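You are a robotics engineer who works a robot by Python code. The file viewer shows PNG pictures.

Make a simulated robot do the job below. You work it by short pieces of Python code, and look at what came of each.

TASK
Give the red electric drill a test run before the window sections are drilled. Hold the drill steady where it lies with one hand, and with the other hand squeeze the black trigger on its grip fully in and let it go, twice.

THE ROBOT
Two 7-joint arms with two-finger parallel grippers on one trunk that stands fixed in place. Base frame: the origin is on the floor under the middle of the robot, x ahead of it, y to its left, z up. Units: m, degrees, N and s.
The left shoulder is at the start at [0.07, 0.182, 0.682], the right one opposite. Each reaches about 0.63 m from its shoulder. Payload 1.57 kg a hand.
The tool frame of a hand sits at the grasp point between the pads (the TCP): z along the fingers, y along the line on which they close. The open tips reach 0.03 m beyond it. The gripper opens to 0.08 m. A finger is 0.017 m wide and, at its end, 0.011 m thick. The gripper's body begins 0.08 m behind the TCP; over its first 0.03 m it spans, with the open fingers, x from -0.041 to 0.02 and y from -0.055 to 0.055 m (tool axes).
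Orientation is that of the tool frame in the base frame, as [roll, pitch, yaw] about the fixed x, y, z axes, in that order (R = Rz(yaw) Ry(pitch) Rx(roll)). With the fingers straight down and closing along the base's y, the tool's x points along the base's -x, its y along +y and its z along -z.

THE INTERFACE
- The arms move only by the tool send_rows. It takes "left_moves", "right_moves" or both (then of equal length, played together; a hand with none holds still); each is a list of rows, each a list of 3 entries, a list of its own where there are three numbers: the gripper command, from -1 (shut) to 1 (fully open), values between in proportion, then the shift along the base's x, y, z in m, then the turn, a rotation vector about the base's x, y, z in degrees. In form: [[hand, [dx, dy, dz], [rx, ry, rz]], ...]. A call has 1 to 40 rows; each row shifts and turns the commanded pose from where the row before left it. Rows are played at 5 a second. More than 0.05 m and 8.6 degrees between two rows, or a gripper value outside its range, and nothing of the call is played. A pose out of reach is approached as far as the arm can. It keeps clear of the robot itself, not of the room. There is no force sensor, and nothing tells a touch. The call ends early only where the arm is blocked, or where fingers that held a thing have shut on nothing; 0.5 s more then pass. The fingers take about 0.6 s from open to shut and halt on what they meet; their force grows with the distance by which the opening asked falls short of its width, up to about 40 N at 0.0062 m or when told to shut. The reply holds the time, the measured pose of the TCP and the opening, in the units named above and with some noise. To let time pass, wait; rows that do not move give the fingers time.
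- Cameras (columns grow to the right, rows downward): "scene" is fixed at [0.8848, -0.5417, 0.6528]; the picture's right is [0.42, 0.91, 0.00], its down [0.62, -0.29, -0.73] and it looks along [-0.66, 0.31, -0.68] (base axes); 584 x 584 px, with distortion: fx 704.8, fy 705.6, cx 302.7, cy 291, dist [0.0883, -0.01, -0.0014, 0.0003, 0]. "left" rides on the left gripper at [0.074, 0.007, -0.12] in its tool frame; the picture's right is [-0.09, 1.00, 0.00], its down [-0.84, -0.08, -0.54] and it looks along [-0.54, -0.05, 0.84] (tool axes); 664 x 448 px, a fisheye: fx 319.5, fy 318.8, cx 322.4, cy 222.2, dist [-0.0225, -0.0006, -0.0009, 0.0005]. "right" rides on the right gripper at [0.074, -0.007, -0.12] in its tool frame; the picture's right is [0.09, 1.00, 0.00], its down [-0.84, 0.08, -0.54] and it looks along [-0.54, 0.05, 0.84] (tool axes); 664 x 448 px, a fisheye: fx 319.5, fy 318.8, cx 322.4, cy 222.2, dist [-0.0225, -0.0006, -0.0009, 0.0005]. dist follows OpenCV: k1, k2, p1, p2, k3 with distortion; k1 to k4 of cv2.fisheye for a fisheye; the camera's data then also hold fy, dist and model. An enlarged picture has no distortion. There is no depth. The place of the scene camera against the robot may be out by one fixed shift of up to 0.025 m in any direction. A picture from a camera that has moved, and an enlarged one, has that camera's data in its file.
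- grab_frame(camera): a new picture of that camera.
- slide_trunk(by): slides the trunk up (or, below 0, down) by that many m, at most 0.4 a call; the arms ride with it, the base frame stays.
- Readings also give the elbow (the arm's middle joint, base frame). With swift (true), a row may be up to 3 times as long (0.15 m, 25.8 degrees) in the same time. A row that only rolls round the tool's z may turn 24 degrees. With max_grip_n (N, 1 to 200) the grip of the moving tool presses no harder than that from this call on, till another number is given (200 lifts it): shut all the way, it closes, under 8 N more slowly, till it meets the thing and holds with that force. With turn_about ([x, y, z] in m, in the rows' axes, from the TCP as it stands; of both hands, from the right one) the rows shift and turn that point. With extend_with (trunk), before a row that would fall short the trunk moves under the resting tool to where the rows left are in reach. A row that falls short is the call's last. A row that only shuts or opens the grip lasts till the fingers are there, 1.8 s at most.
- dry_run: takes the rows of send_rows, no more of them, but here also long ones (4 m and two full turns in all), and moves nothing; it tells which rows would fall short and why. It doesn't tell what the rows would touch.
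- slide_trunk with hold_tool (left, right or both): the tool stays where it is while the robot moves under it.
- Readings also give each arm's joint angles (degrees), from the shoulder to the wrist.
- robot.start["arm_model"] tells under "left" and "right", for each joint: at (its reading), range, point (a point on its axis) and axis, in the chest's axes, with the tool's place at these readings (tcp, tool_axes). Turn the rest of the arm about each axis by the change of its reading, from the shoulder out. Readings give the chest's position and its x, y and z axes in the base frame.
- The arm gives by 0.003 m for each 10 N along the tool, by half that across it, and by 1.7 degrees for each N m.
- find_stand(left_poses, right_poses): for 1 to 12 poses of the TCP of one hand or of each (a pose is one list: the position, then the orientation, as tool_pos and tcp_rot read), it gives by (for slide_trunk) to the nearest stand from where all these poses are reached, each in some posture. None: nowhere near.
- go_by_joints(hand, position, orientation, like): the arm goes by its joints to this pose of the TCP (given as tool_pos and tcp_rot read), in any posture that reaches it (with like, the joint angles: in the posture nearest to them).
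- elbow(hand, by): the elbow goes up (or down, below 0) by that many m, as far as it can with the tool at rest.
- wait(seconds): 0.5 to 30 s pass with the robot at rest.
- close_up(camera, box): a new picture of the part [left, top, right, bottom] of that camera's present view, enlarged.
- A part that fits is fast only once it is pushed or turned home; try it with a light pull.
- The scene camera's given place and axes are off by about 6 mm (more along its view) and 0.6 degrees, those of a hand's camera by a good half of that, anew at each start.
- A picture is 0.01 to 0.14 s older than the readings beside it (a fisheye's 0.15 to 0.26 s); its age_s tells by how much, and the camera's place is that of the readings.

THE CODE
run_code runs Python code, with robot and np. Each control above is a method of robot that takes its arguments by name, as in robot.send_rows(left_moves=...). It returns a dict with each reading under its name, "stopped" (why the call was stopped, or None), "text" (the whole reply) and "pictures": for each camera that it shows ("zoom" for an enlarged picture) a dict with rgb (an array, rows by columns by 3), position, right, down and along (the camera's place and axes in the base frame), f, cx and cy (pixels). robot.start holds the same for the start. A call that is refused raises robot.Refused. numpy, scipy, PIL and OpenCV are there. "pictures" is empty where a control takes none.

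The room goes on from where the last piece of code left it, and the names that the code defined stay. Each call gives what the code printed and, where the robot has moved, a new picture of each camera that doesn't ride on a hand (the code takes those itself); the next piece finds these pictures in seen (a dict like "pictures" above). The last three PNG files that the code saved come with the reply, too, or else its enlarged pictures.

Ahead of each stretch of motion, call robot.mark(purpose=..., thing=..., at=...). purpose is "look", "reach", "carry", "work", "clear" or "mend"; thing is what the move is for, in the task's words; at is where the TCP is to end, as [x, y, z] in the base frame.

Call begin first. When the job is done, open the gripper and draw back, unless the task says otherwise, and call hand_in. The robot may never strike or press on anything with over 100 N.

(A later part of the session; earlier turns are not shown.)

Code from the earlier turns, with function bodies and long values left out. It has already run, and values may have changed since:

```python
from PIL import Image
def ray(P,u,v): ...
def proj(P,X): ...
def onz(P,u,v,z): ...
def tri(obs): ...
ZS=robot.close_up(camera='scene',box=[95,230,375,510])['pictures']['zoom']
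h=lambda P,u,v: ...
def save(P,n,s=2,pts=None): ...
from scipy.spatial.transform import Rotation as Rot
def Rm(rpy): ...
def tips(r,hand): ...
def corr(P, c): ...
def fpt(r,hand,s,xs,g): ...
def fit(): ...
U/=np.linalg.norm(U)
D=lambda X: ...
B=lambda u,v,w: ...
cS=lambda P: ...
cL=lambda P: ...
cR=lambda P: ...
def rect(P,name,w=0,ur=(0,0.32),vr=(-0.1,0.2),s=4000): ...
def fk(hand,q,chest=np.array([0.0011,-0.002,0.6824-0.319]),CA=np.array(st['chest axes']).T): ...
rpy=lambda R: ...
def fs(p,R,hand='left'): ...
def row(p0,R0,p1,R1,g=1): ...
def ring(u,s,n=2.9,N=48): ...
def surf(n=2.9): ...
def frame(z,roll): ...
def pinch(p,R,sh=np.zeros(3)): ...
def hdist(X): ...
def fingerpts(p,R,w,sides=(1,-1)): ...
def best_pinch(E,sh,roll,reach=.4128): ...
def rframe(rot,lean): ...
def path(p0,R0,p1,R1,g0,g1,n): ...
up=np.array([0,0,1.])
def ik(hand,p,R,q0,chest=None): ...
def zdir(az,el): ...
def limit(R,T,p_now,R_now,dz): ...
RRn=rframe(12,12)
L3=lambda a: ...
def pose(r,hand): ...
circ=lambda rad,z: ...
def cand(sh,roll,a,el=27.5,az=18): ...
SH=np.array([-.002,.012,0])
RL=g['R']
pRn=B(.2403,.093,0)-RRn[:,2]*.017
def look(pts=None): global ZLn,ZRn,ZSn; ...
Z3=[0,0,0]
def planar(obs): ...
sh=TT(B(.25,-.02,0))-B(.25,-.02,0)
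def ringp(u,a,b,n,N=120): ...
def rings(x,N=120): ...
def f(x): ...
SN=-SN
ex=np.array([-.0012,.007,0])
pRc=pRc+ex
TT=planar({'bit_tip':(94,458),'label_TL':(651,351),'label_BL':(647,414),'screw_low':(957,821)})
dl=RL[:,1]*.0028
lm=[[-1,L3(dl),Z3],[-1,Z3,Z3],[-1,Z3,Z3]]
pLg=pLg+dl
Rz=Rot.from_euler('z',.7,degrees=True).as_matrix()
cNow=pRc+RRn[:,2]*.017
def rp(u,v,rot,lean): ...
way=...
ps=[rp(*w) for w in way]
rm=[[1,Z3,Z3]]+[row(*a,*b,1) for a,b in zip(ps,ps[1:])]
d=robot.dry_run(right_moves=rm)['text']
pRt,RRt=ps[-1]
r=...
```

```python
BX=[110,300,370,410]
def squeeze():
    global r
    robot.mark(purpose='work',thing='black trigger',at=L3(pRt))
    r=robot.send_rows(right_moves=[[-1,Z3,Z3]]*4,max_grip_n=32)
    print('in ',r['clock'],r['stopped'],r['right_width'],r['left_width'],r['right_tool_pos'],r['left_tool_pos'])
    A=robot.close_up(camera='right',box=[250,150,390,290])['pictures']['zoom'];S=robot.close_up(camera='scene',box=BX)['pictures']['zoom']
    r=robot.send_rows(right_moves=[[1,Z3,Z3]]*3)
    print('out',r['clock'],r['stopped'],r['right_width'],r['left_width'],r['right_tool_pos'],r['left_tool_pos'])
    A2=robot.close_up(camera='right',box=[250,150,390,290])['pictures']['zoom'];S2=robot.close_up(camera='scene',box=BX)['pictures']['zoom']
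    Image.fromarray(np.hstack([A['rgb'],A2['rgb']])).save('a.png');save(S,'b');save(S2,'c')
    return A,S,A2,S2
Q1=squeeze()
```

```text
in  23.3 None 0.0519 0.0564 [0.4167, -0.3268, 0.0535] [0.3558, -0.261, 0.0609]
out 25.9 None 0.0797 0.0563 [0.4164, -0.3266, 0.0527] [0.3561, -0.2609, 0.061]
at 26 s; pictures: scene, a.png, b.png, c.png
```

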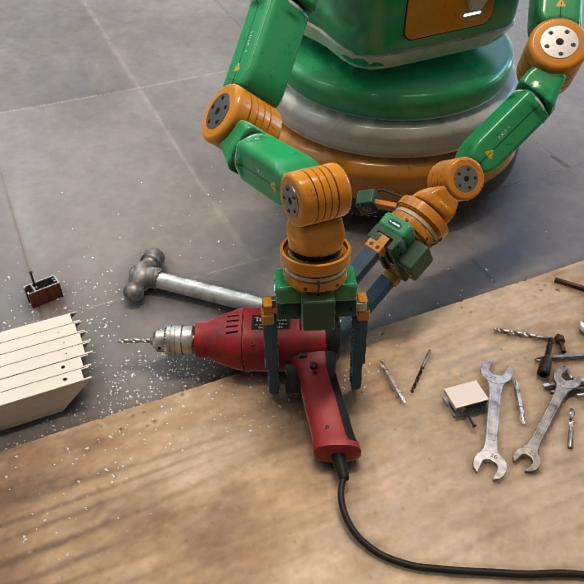

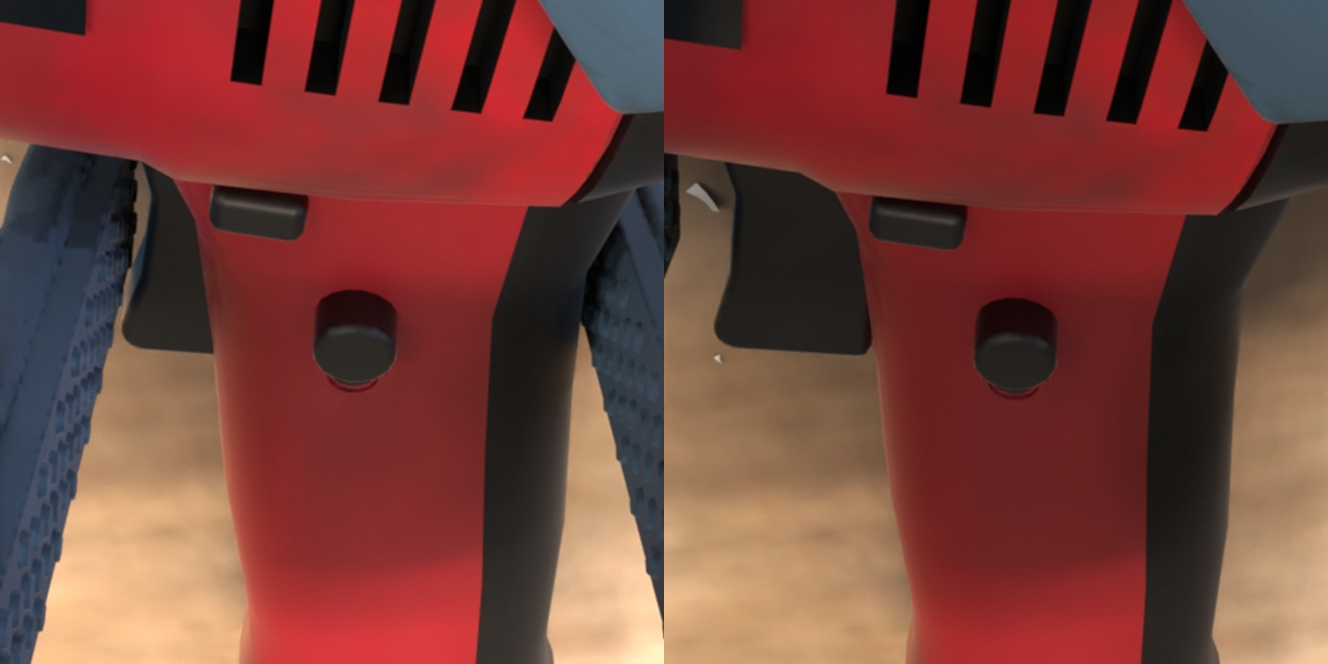

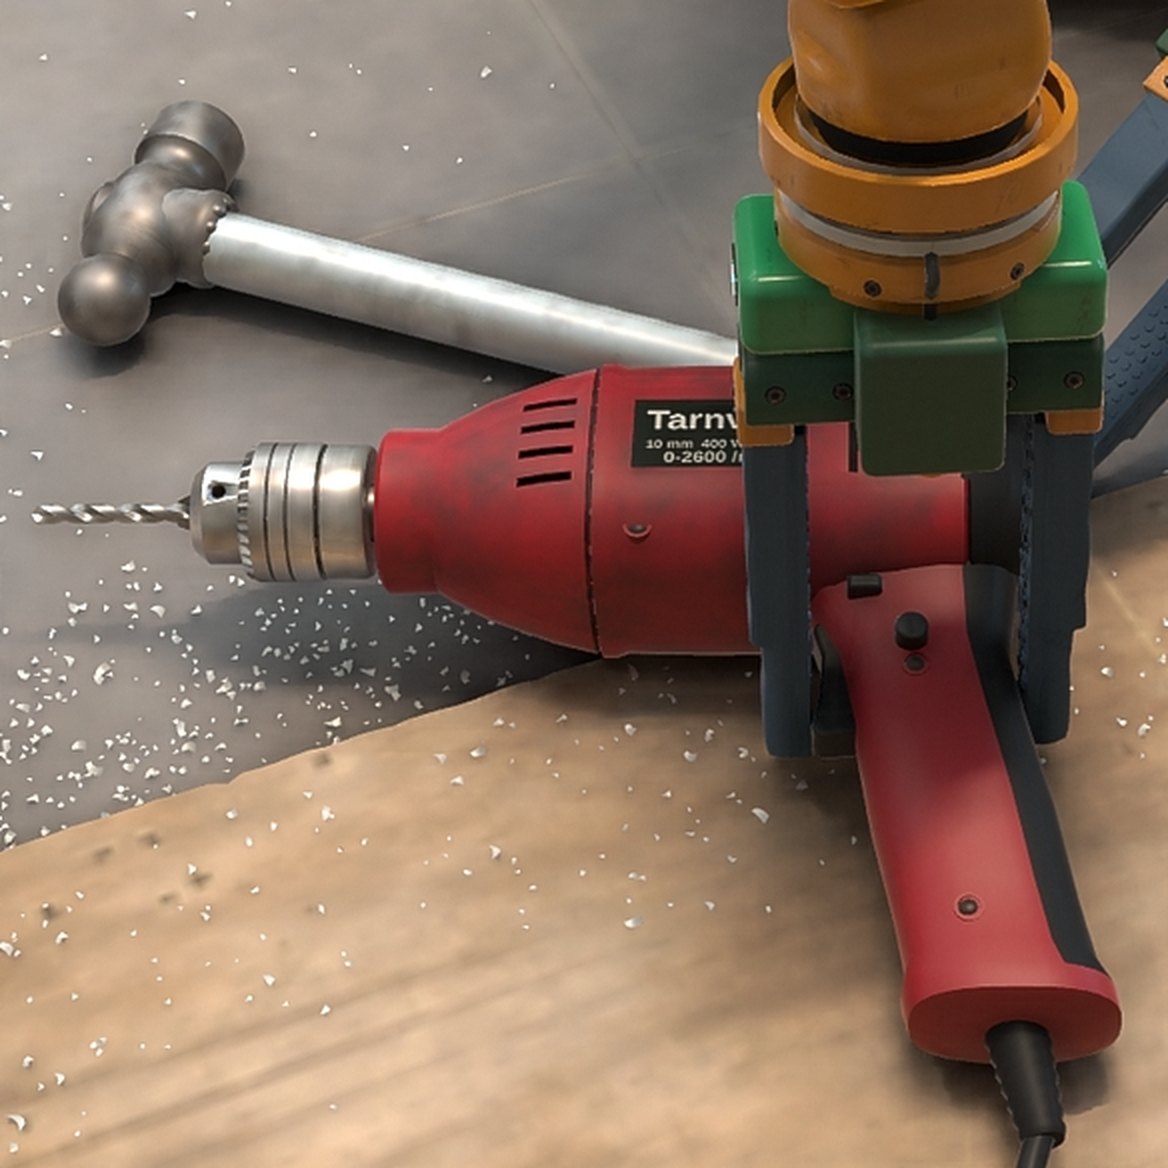

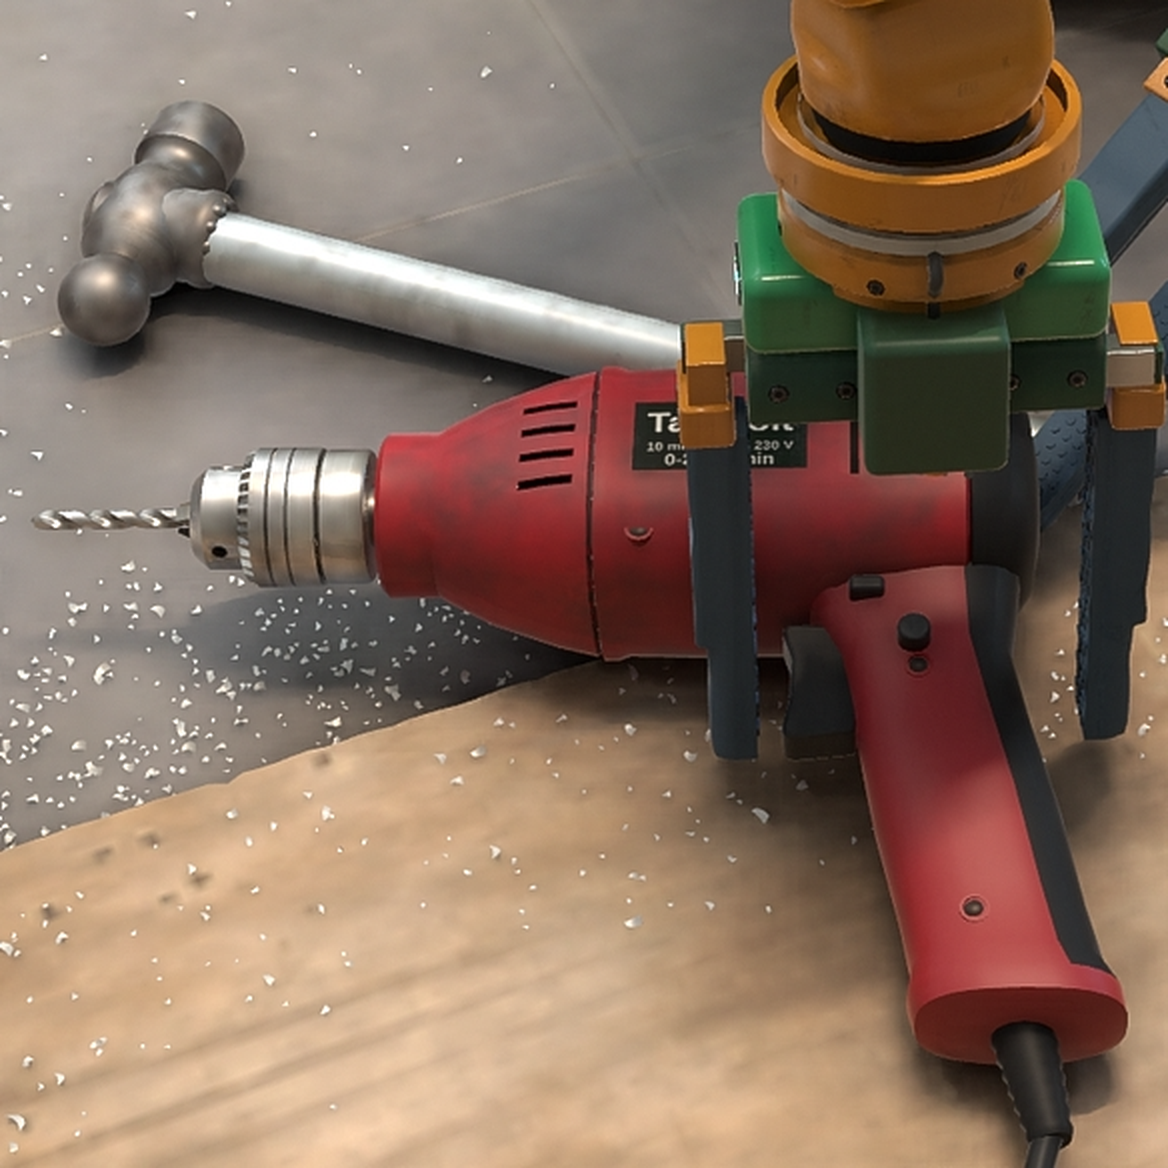

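```python
robot.mark(purpose='work',thing='black trigger',at=L3(pRt))
r=robot.send_rows(right_moves=[[-1,Z3,Z3]]*4,max_grip_n=39)
print('in ',r['clock'],r['stopped'],r['right_width'],r['left_width'],r['right_tool_pos'],r['left_tool_pos'])
A=robot.close_up(camera='right',box=[250,150,390,290])['pictures']['zoom'];S=robot.close_up(camera='scene',box=BX)['pictures']['zoom']
r=robot.send_rows(right_moves=[[1,Z3,Z3]]*3)
print('out',r['clock'],r['stopped'],r['right_width'],r['left_width'],r['right_tool_pos'],r['left_tool_pos'])
A2=robot.close_up(camera='right',box=[250,150,390,290])['pictures']['zoom'];S2=robot.close_up(camera='scene',box=[95,230,375,510])['pictures']['zoom']
Image.fromarray(np.vstack([np.hstack([Q1[0]['rgb'],Q1[2]['rgb']]),np.hstack([A['rgb'],A2['rgb']])])).save('a.png');save(S,'b');save(S2,'c')
```

```text
in  27.1 None 0.0516 0.0562 [0.4163, -0.3277, 0.0544] [0.356, -0.261, 0.061]
out 29.7 None 0.0794 0.0562 [0.4159, -0.326, 0.0535] [0.356, -0.261, 0.061]
at 30 s; pictures: scene, a.png, b.png, c.png
```

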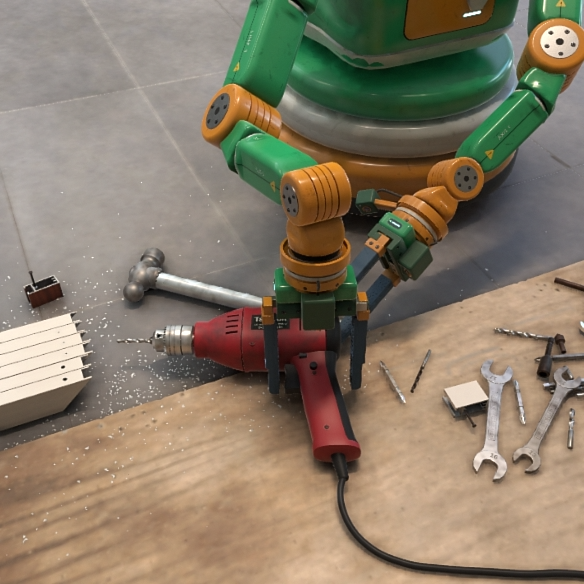

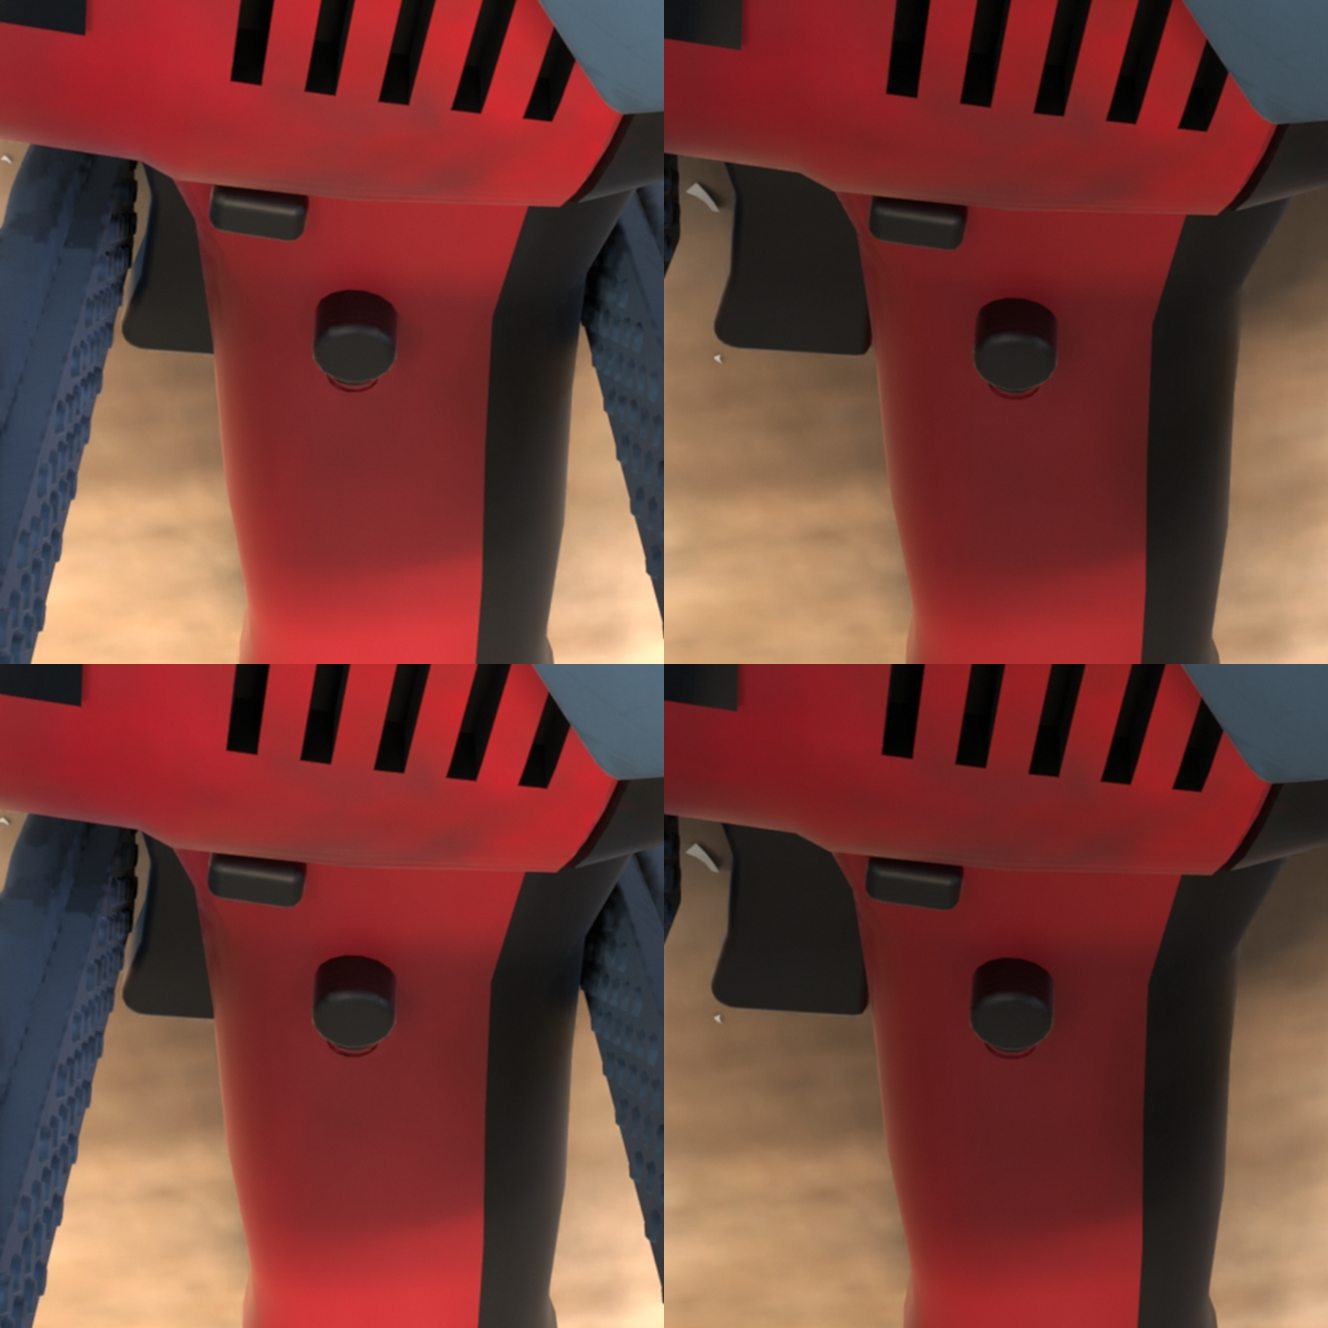

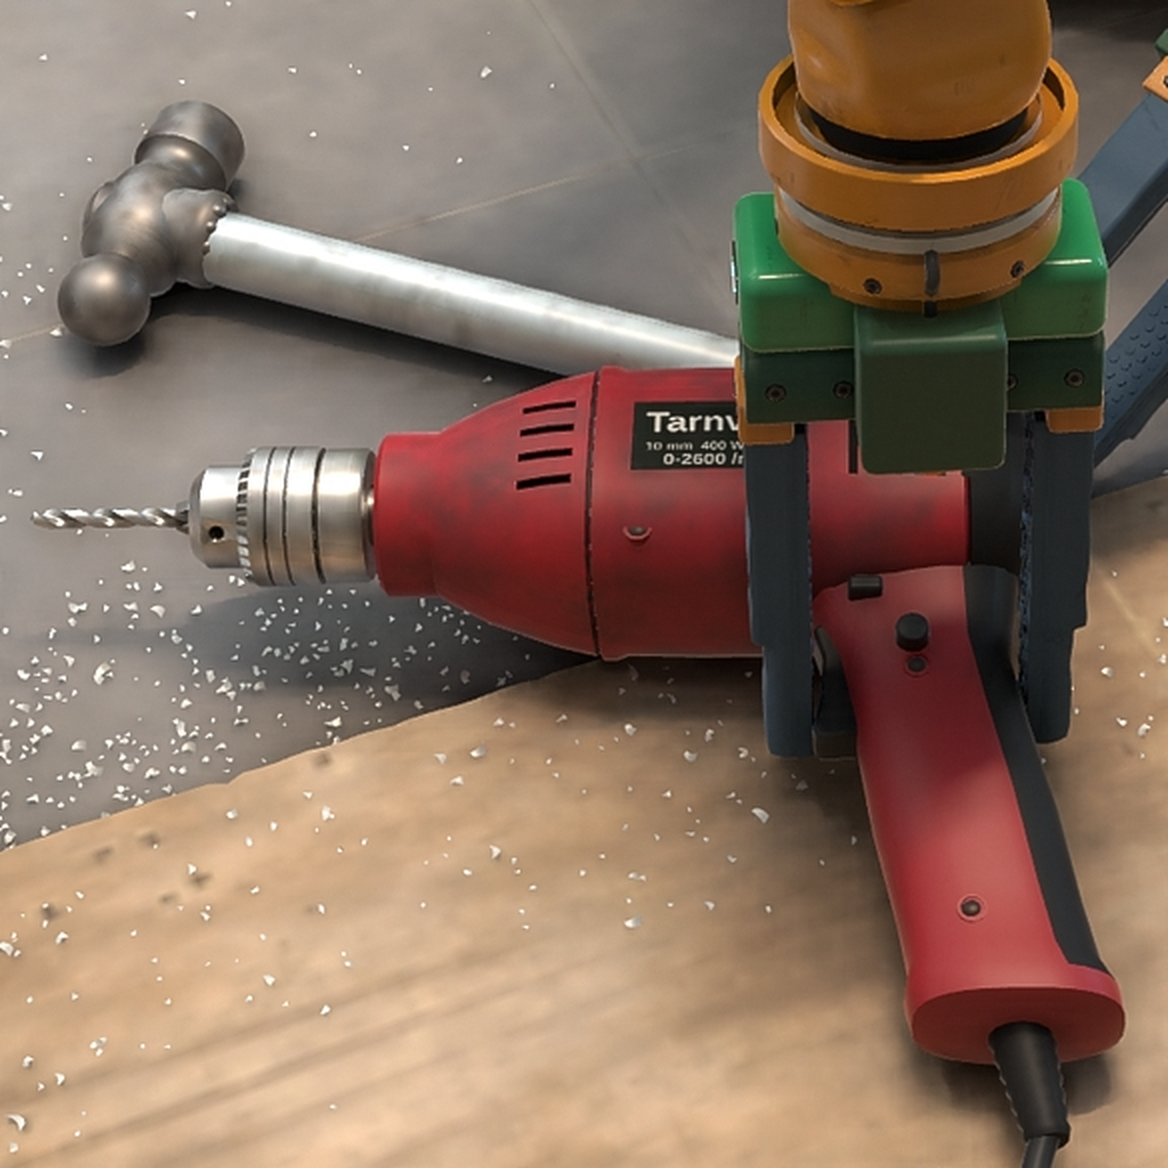

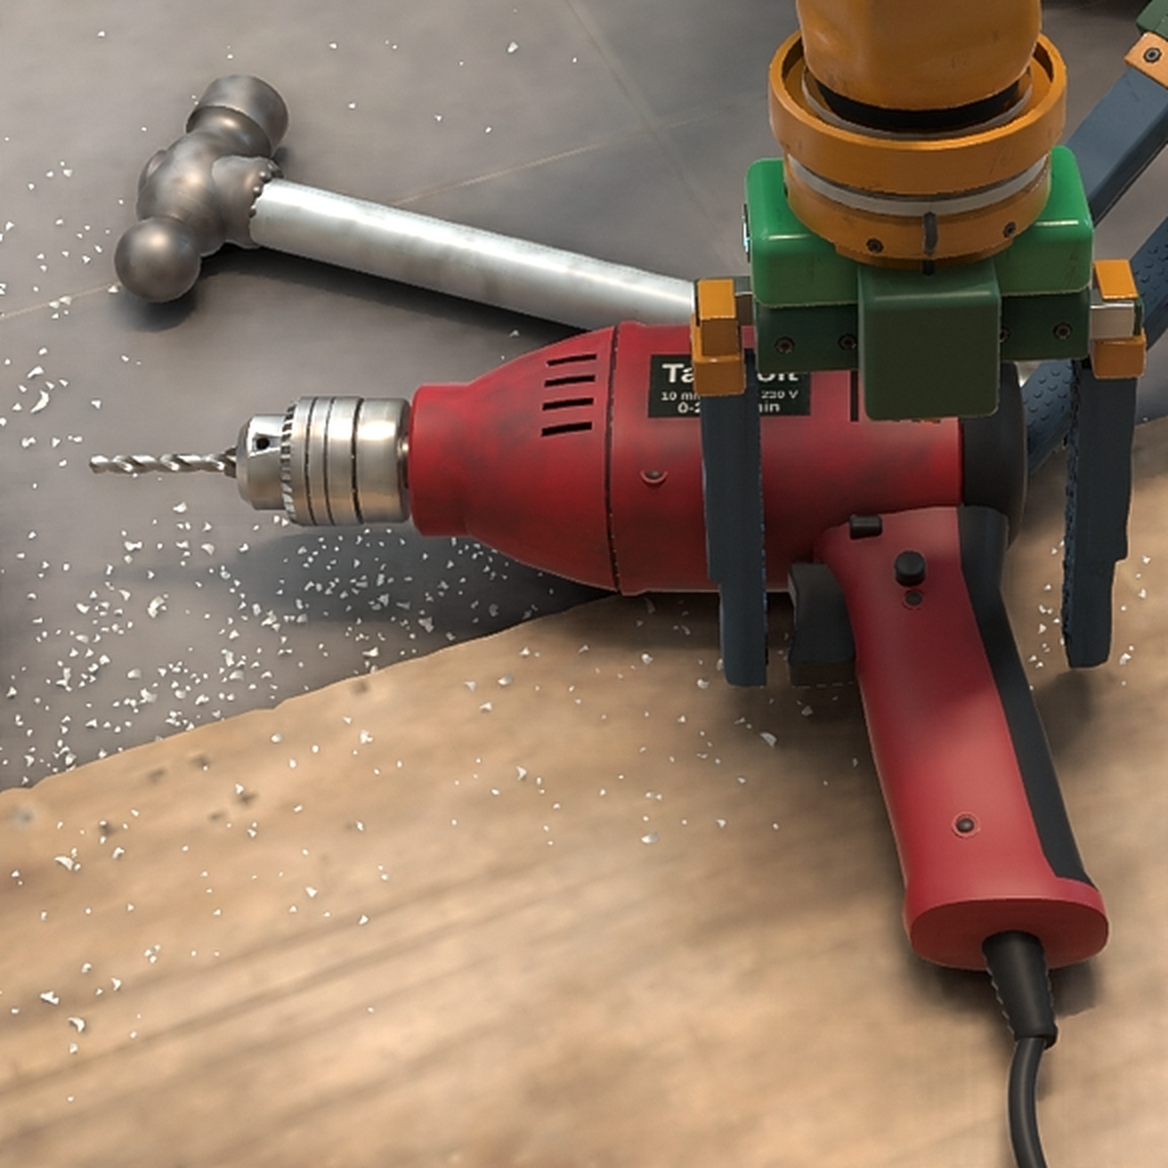

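```python
TT0=TT
TT=planar({'bit_tip':(90,464),'label_TL':(651,355),'label_BL':(647,418),'screw_low':(964,825)})
gp=B(.2397,.093,0);dS=TT(gp)-gp;dd=TT(gp)-TT0(gp)
a_=TT(gp+U)-TT(gp);ang=np.degrees(np.arctan2(a_[1],a_[0])-np.arctan2(U[1],U[0]));print(dS,dd,ang)
ps2=[]
for i,(p,R) in enumerate(ps[::-1]):
    k=(i/(len(ps)-1))**2;ps2.append((p+k*dd,Rot.from_euler('z',k*(ang-.7),degrees=True).as_matrix()@R))
rm=[row(*a,*b,1) for a,b in zip(ps2,ps2[1:])]
rm[-1][0]=.7
pRb,RRb=ps2[-1]
robot.mark(purpose='reach',thing='red electric drill (its grip)',at=L3(pRb))
r=robot.send_rows(right_moves=rm+[[.6,Z3,Z3],[-1,Z3,Z3]]);print(r['text'])
look()
```

```text
shift [-0.003   0.0181] deg 1.2927758112135252 [ 0.3  0.  -0.4  0.   0.1  0.   0.  -0. ]
[-0.0028  0.0196  0.    ] [0.0011 0.0005 0.    ] 1.2927758112135264
clock: 32.6
left_tool_pos: [0.3561, -0.2611, 0.061]
left_tcp_rot: [-117.4, 0.1, -161.9]
left_width: 0.0561
left_joint angles: [56.4, -20.2, -107.1, 45.4, 28.5, -4.2, 131.8]
left_elbow: [0.2313, 0.0842, 0.2469]
right_tool_pos: [0.4514, -0.3315, 0.049]
right_tcp_rot: [180.0, 12.0, 166.5]
right_width: 0.0437
right_joint angles: [41.2, 35.1, -18.2, 63.4, 36.3, -87.6, 11.7]
right_elbow: [0.2046, -0.3002, 0.2402]
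right joints allow a turn about the tool's z of: [210.0, -190.0]
trunk travel left (down, up): [0.0, 0.94]
chest position: [0.0007, -0.0001, 0.3628]
chest axes: [[1.0, 0.0, -0.0019], [0.0, 1.0, 0.0016], [0.0019, -0.0016, 1.0]]
at 33 s; pictures: scene, a.png, b.png, c.png
```

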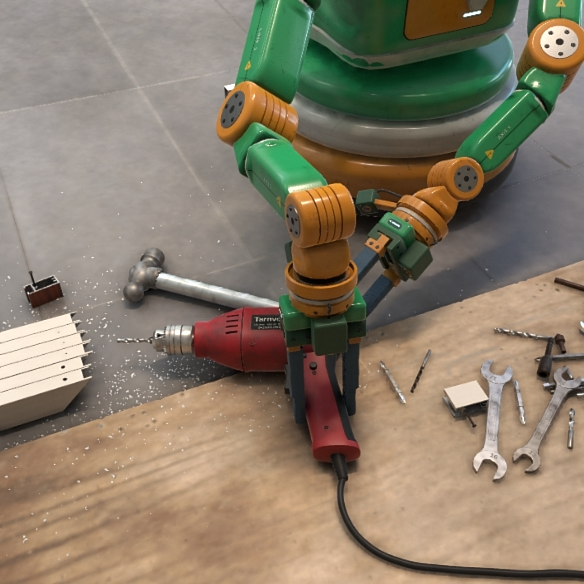

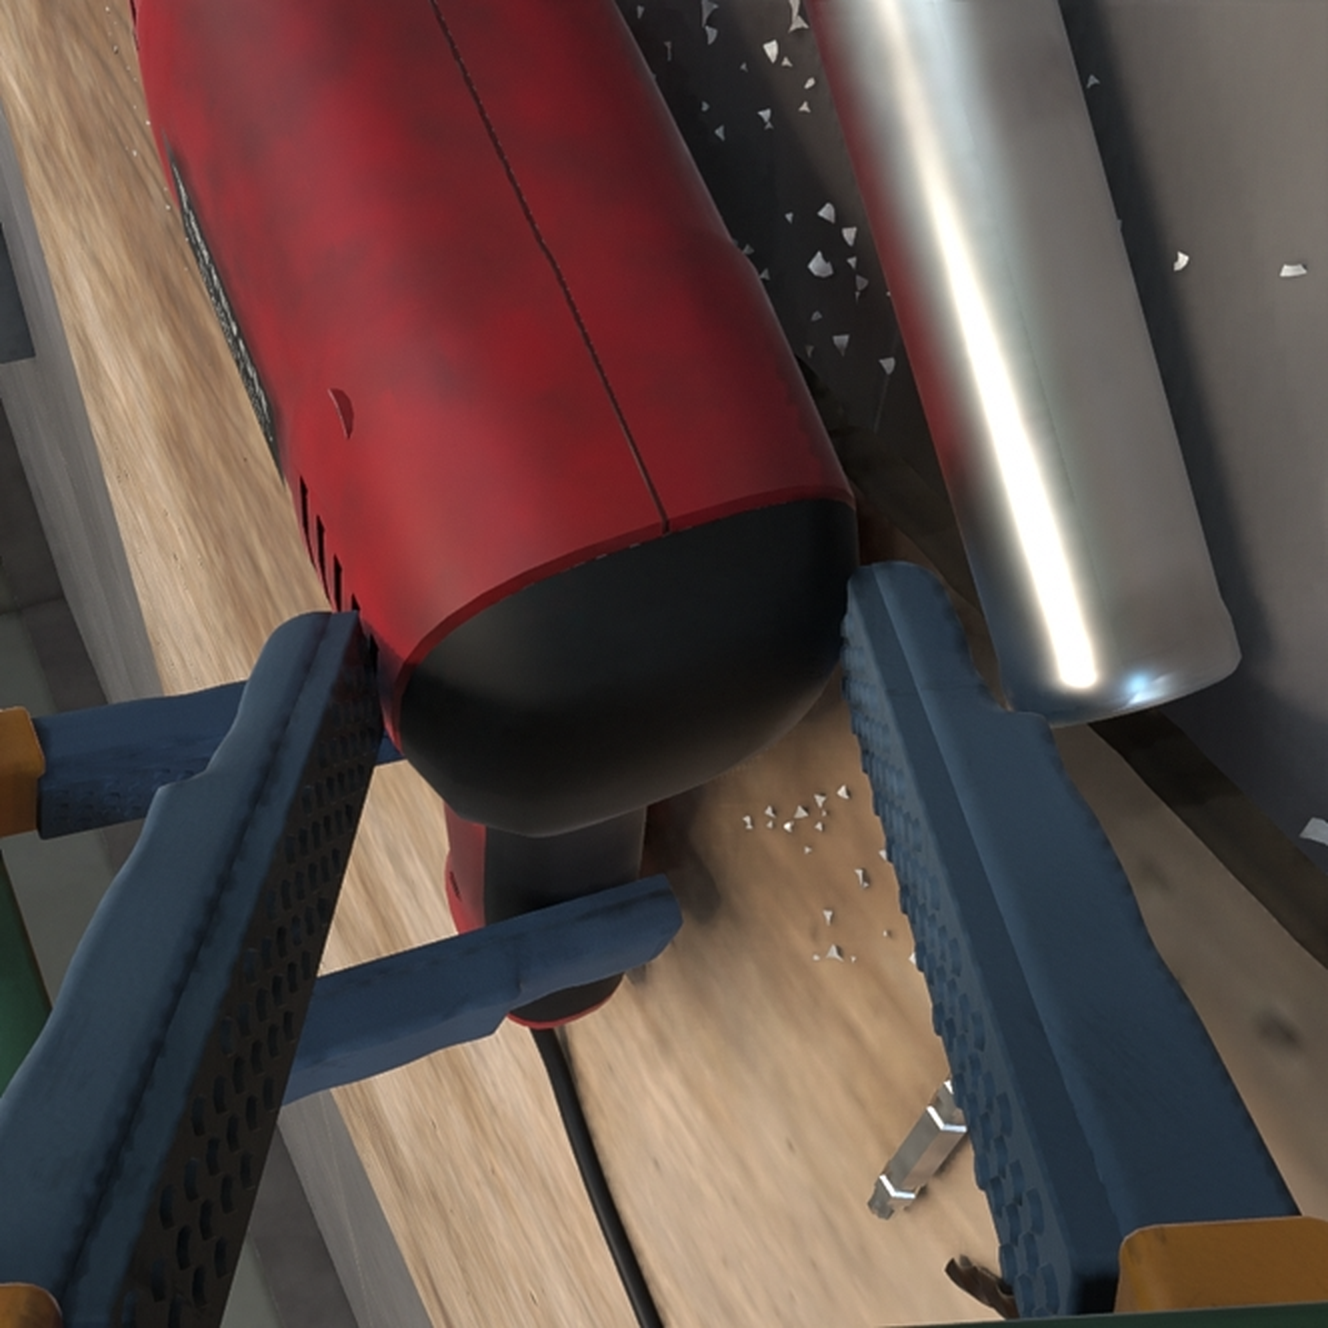

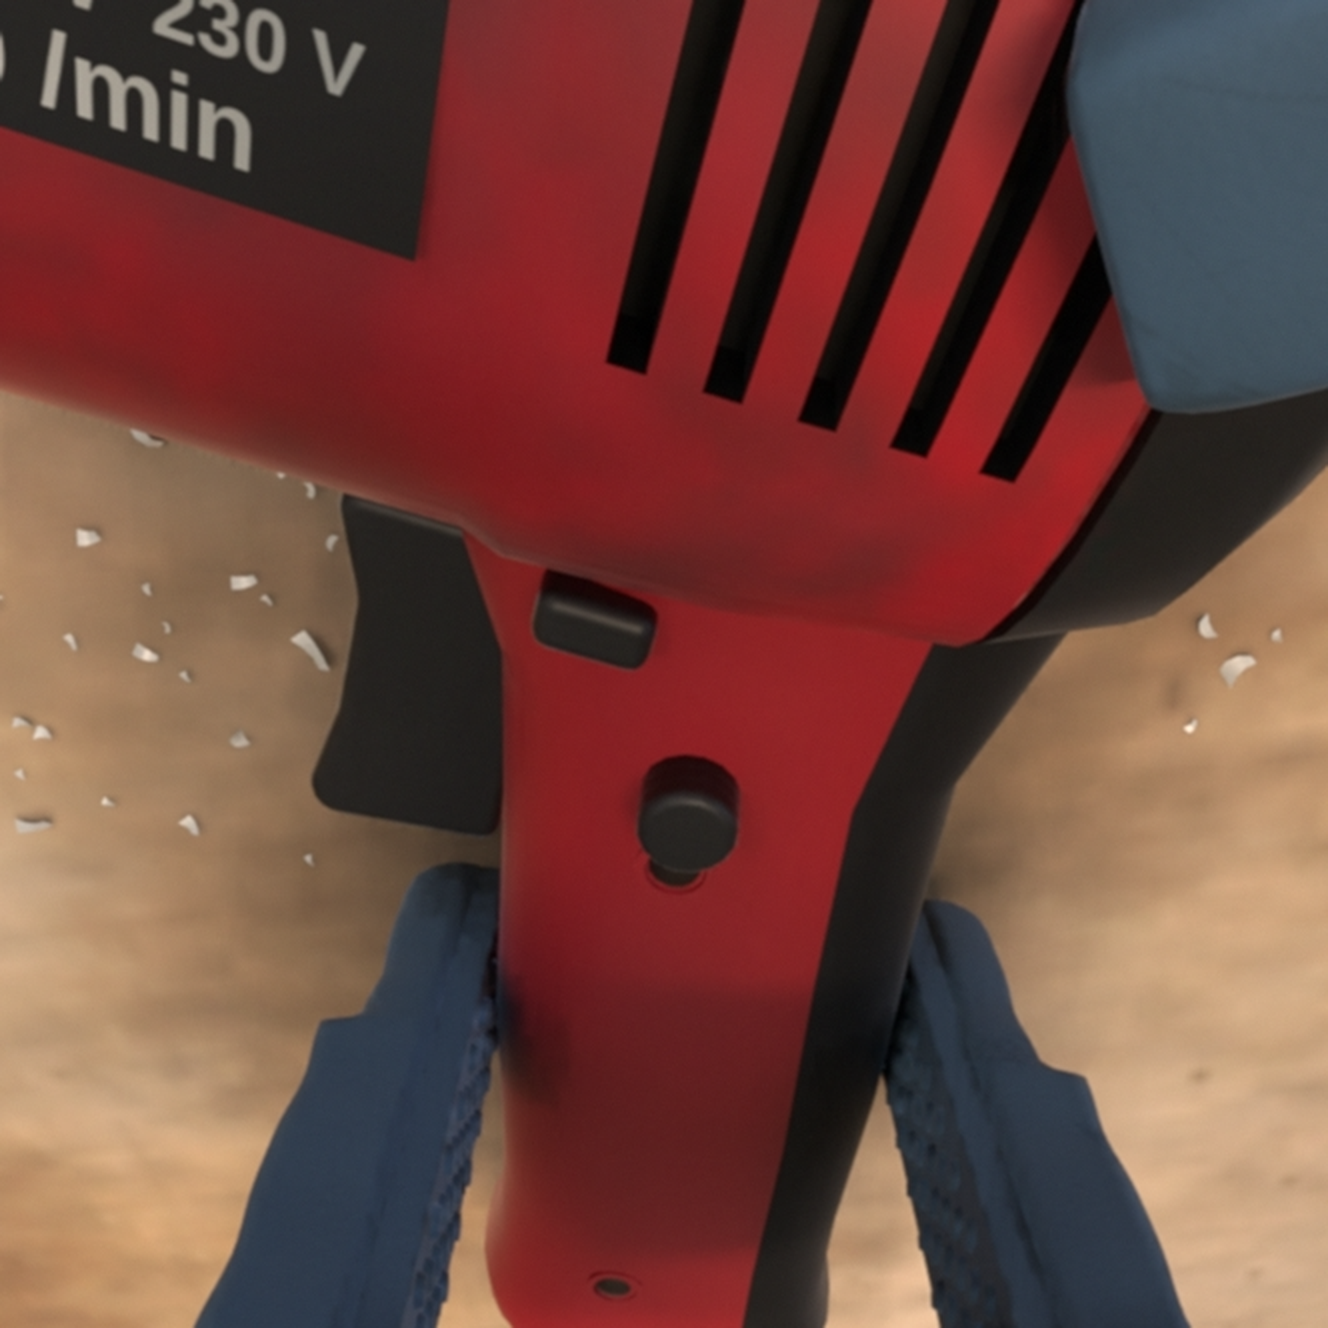

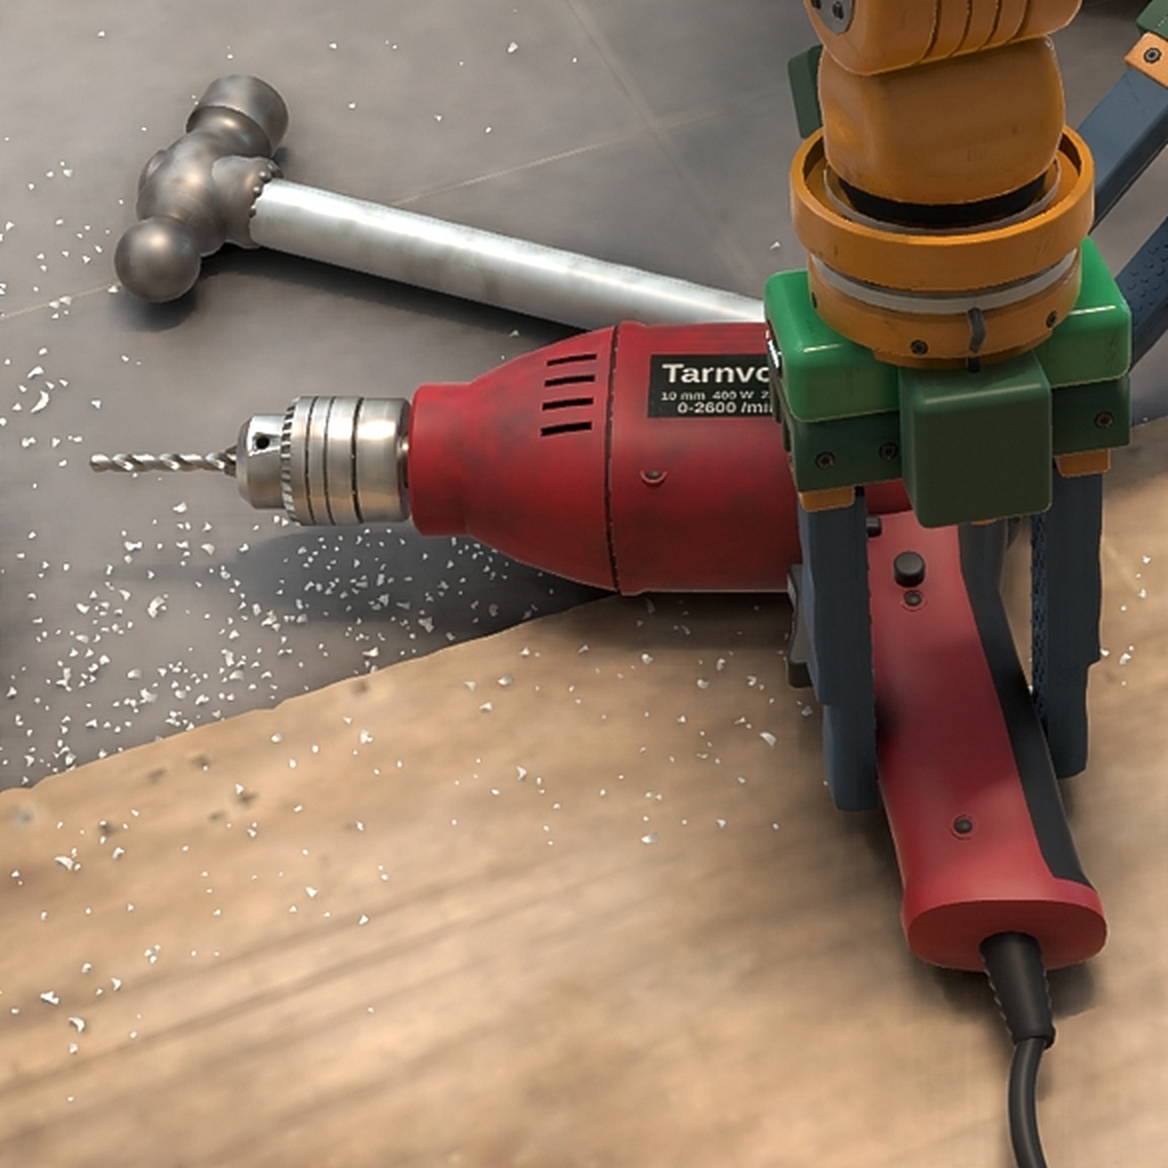

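```python
pRe=pRb-dS;RRe=Rot.from_euler('z',-.5,degrees=True).as_matrix()@RRb
robot.mark(purpose='carry',thing='red electric drill (back to where it lay)',at=L3(pRe))
lm=[[.56,L3(-RL[:,1]*.0025-RL[:,2]*.0005),Z3]]+[[.56,Z3,Z3]]*7
rm=[[-1,Z3,Z3]]*2+path(pRb,RRb,pRe,RRe,-1,-1,6)
d=robot.dry_run(left_moves=lm,right_moves=rm)['text'];print(d)
assert d.startswith('every')
r=robot.send_rows(left_moves=lm,right_moves=rm);print(r['text'])
assert not r['stopped']
pL,_=pose(r,'left');pLe=pL+np.array([-.01,.08,.11]);pRf=pRe+np.array([-.015,.004,.14])
lm=[[.56,Z3,Z3]]+path(pL,RL,pLe,RL,.56,1,9);rm=[[.7,Z3,Z3]]+path(pRe,RRe,pRf,RRe,1,1,9)
d=robot.dry_run(left_moves=lm,right_moves=rm)['text'];print(d)
assert d.startswith('every')
robot.mark(purpose='clear',thing='red electric drill',at=L3(pRf))
r=robot.send_rows(left_moves=lm,right_moves=rm);print(r['text'])
ZSn=robot.close_up(camera='scene',box=[95,230,375,510])['pictures']['zoom']
Image.fromarray(np.hstack([ZS['rgb'],ZSn['rgb']])).save('a.png')
save(robot.close_up(camera='scene',box=[250,335,350,435])['pictures']['zoom'],'b')
save(robot.grab_frame(camera='left')['pictures']['left'],'c')
```

```text
every row is in reach
clock: 34.4
left_tool_pos: [0.3562, -0.2615, 0.0619]
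left_tcp_rot: [-117.5, 0.1, -161.9]
left_width: 0.0621
left_joint angles: [56.8, -20.6, -107.5, 45.2, 29.0, -4.2, 132.0]
left_elbow: [0.2308, 0.0844, 0.2507]
right_tool_pos: [0.4533, -0.3508, 0.0486]
right_tcp_rot: [180.0, 11.7, 165.7]
right_width: 0.0437
right_joint angles: [44.4, 35.6, -18.0, 56.4, 36.6, -85.5, 7.7]
right_elbow: [0.2131, -0.3039, 0.2483]
left joints allow a turn about the tool's z of: [80.0, -30.0]
right joints allow a turn about the tool's z of: [200.0, -190.0]
trunk travel left (down, up): [0.0, 0.94]
chest position: [0.0009, -0.0002, 0.3628]
chest axes: [[1.0, 0.0001, -0.0024], [-0.0001, 1.0, 0.0019], [0.0024, -0.0019, 1.0]]
every row is in reach
clock: 37.1
left_tool_pos: [0.347, -0.1816, 0.1733]
left_tcp_rot: [-117.4, 0.2, -162.0]
left_width: 0.079
left_joint angles: [72.9, 9.7, -96.2, 101.4, 30.6, -30.0, 136.9]
left_elbow: [0.2787, 0.1937, 0.2952]
right_tool_pos: [0.4382, -0.347, 0.1886]
right_tcp_rot: [179.9, 12.0, 166.0]
right_width: 0.0804
right_joint angles: [59.3, 46.3, -23.1, 74.6, 48.8, -110.5, 16.9]
right_elbow: [0.2151, -0.3346, 0.298]
left joints allow a turn about the tool's z of: [360.0, -80.0]
right joints allow a turn about the tool's z of: [160.0, -190.0]
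trunk travel left (down, up): [0.0, 0.94]
chest position: [0.0007, 0.0002, 0.3626]
chest axes: [[1.0, 0.0, -0.0028], [0.0, 1.0, 0.0018], [0.0028, -0.0018, 1.0]]
at 37 s; pictures: scene, a.png, b.png, c.png
```

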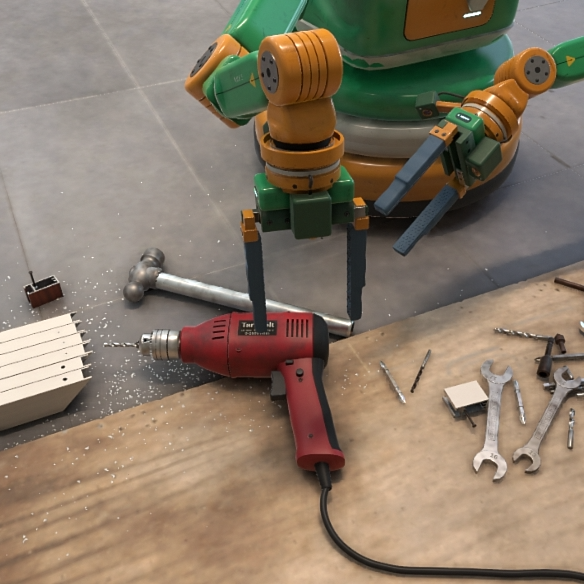

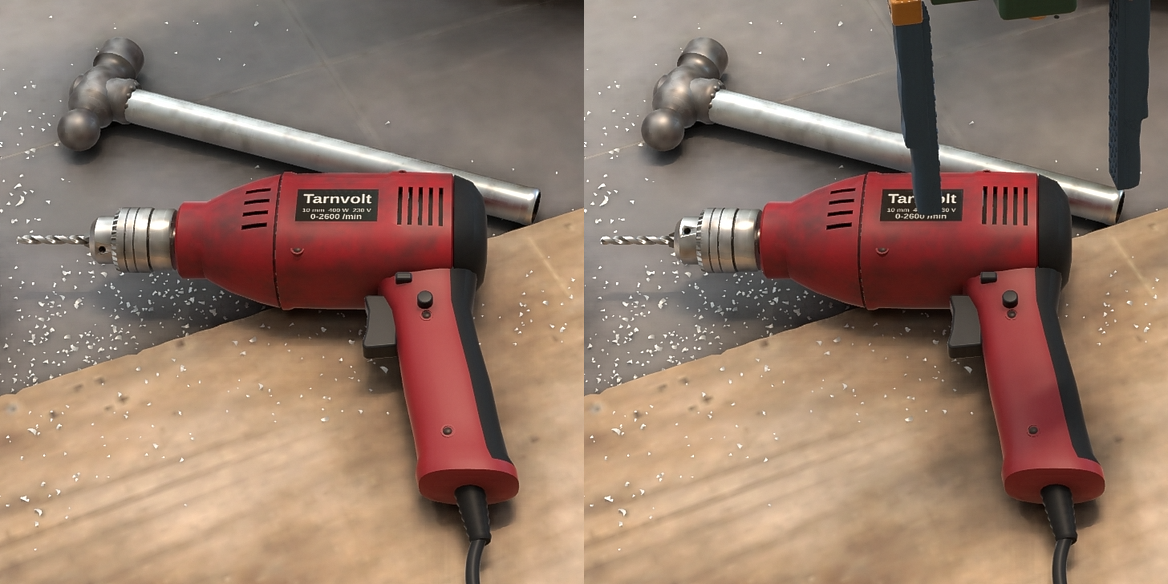

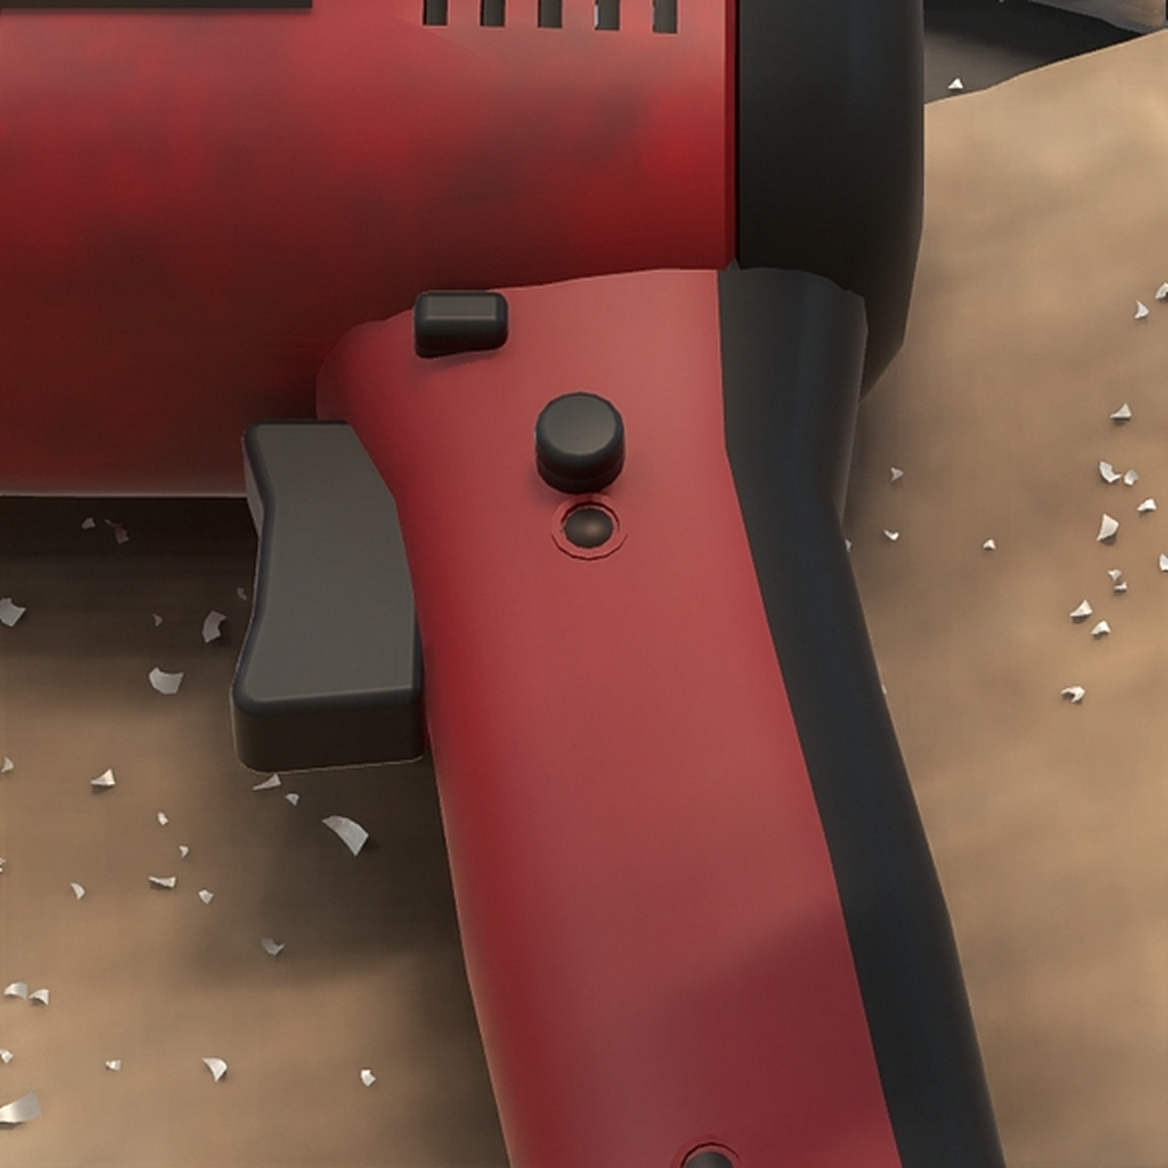

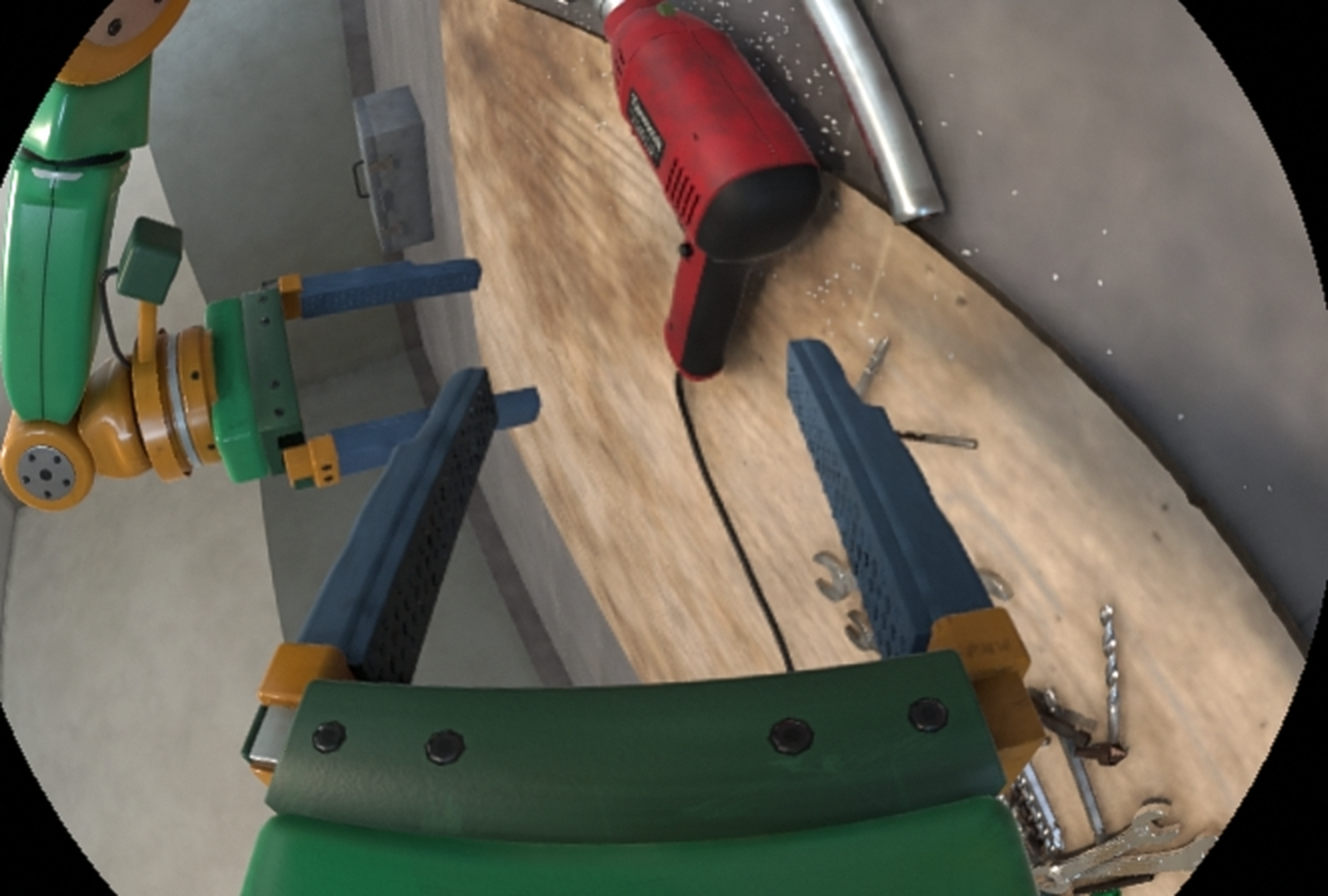

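Request:
hand_in()

```text
Handed in.
```

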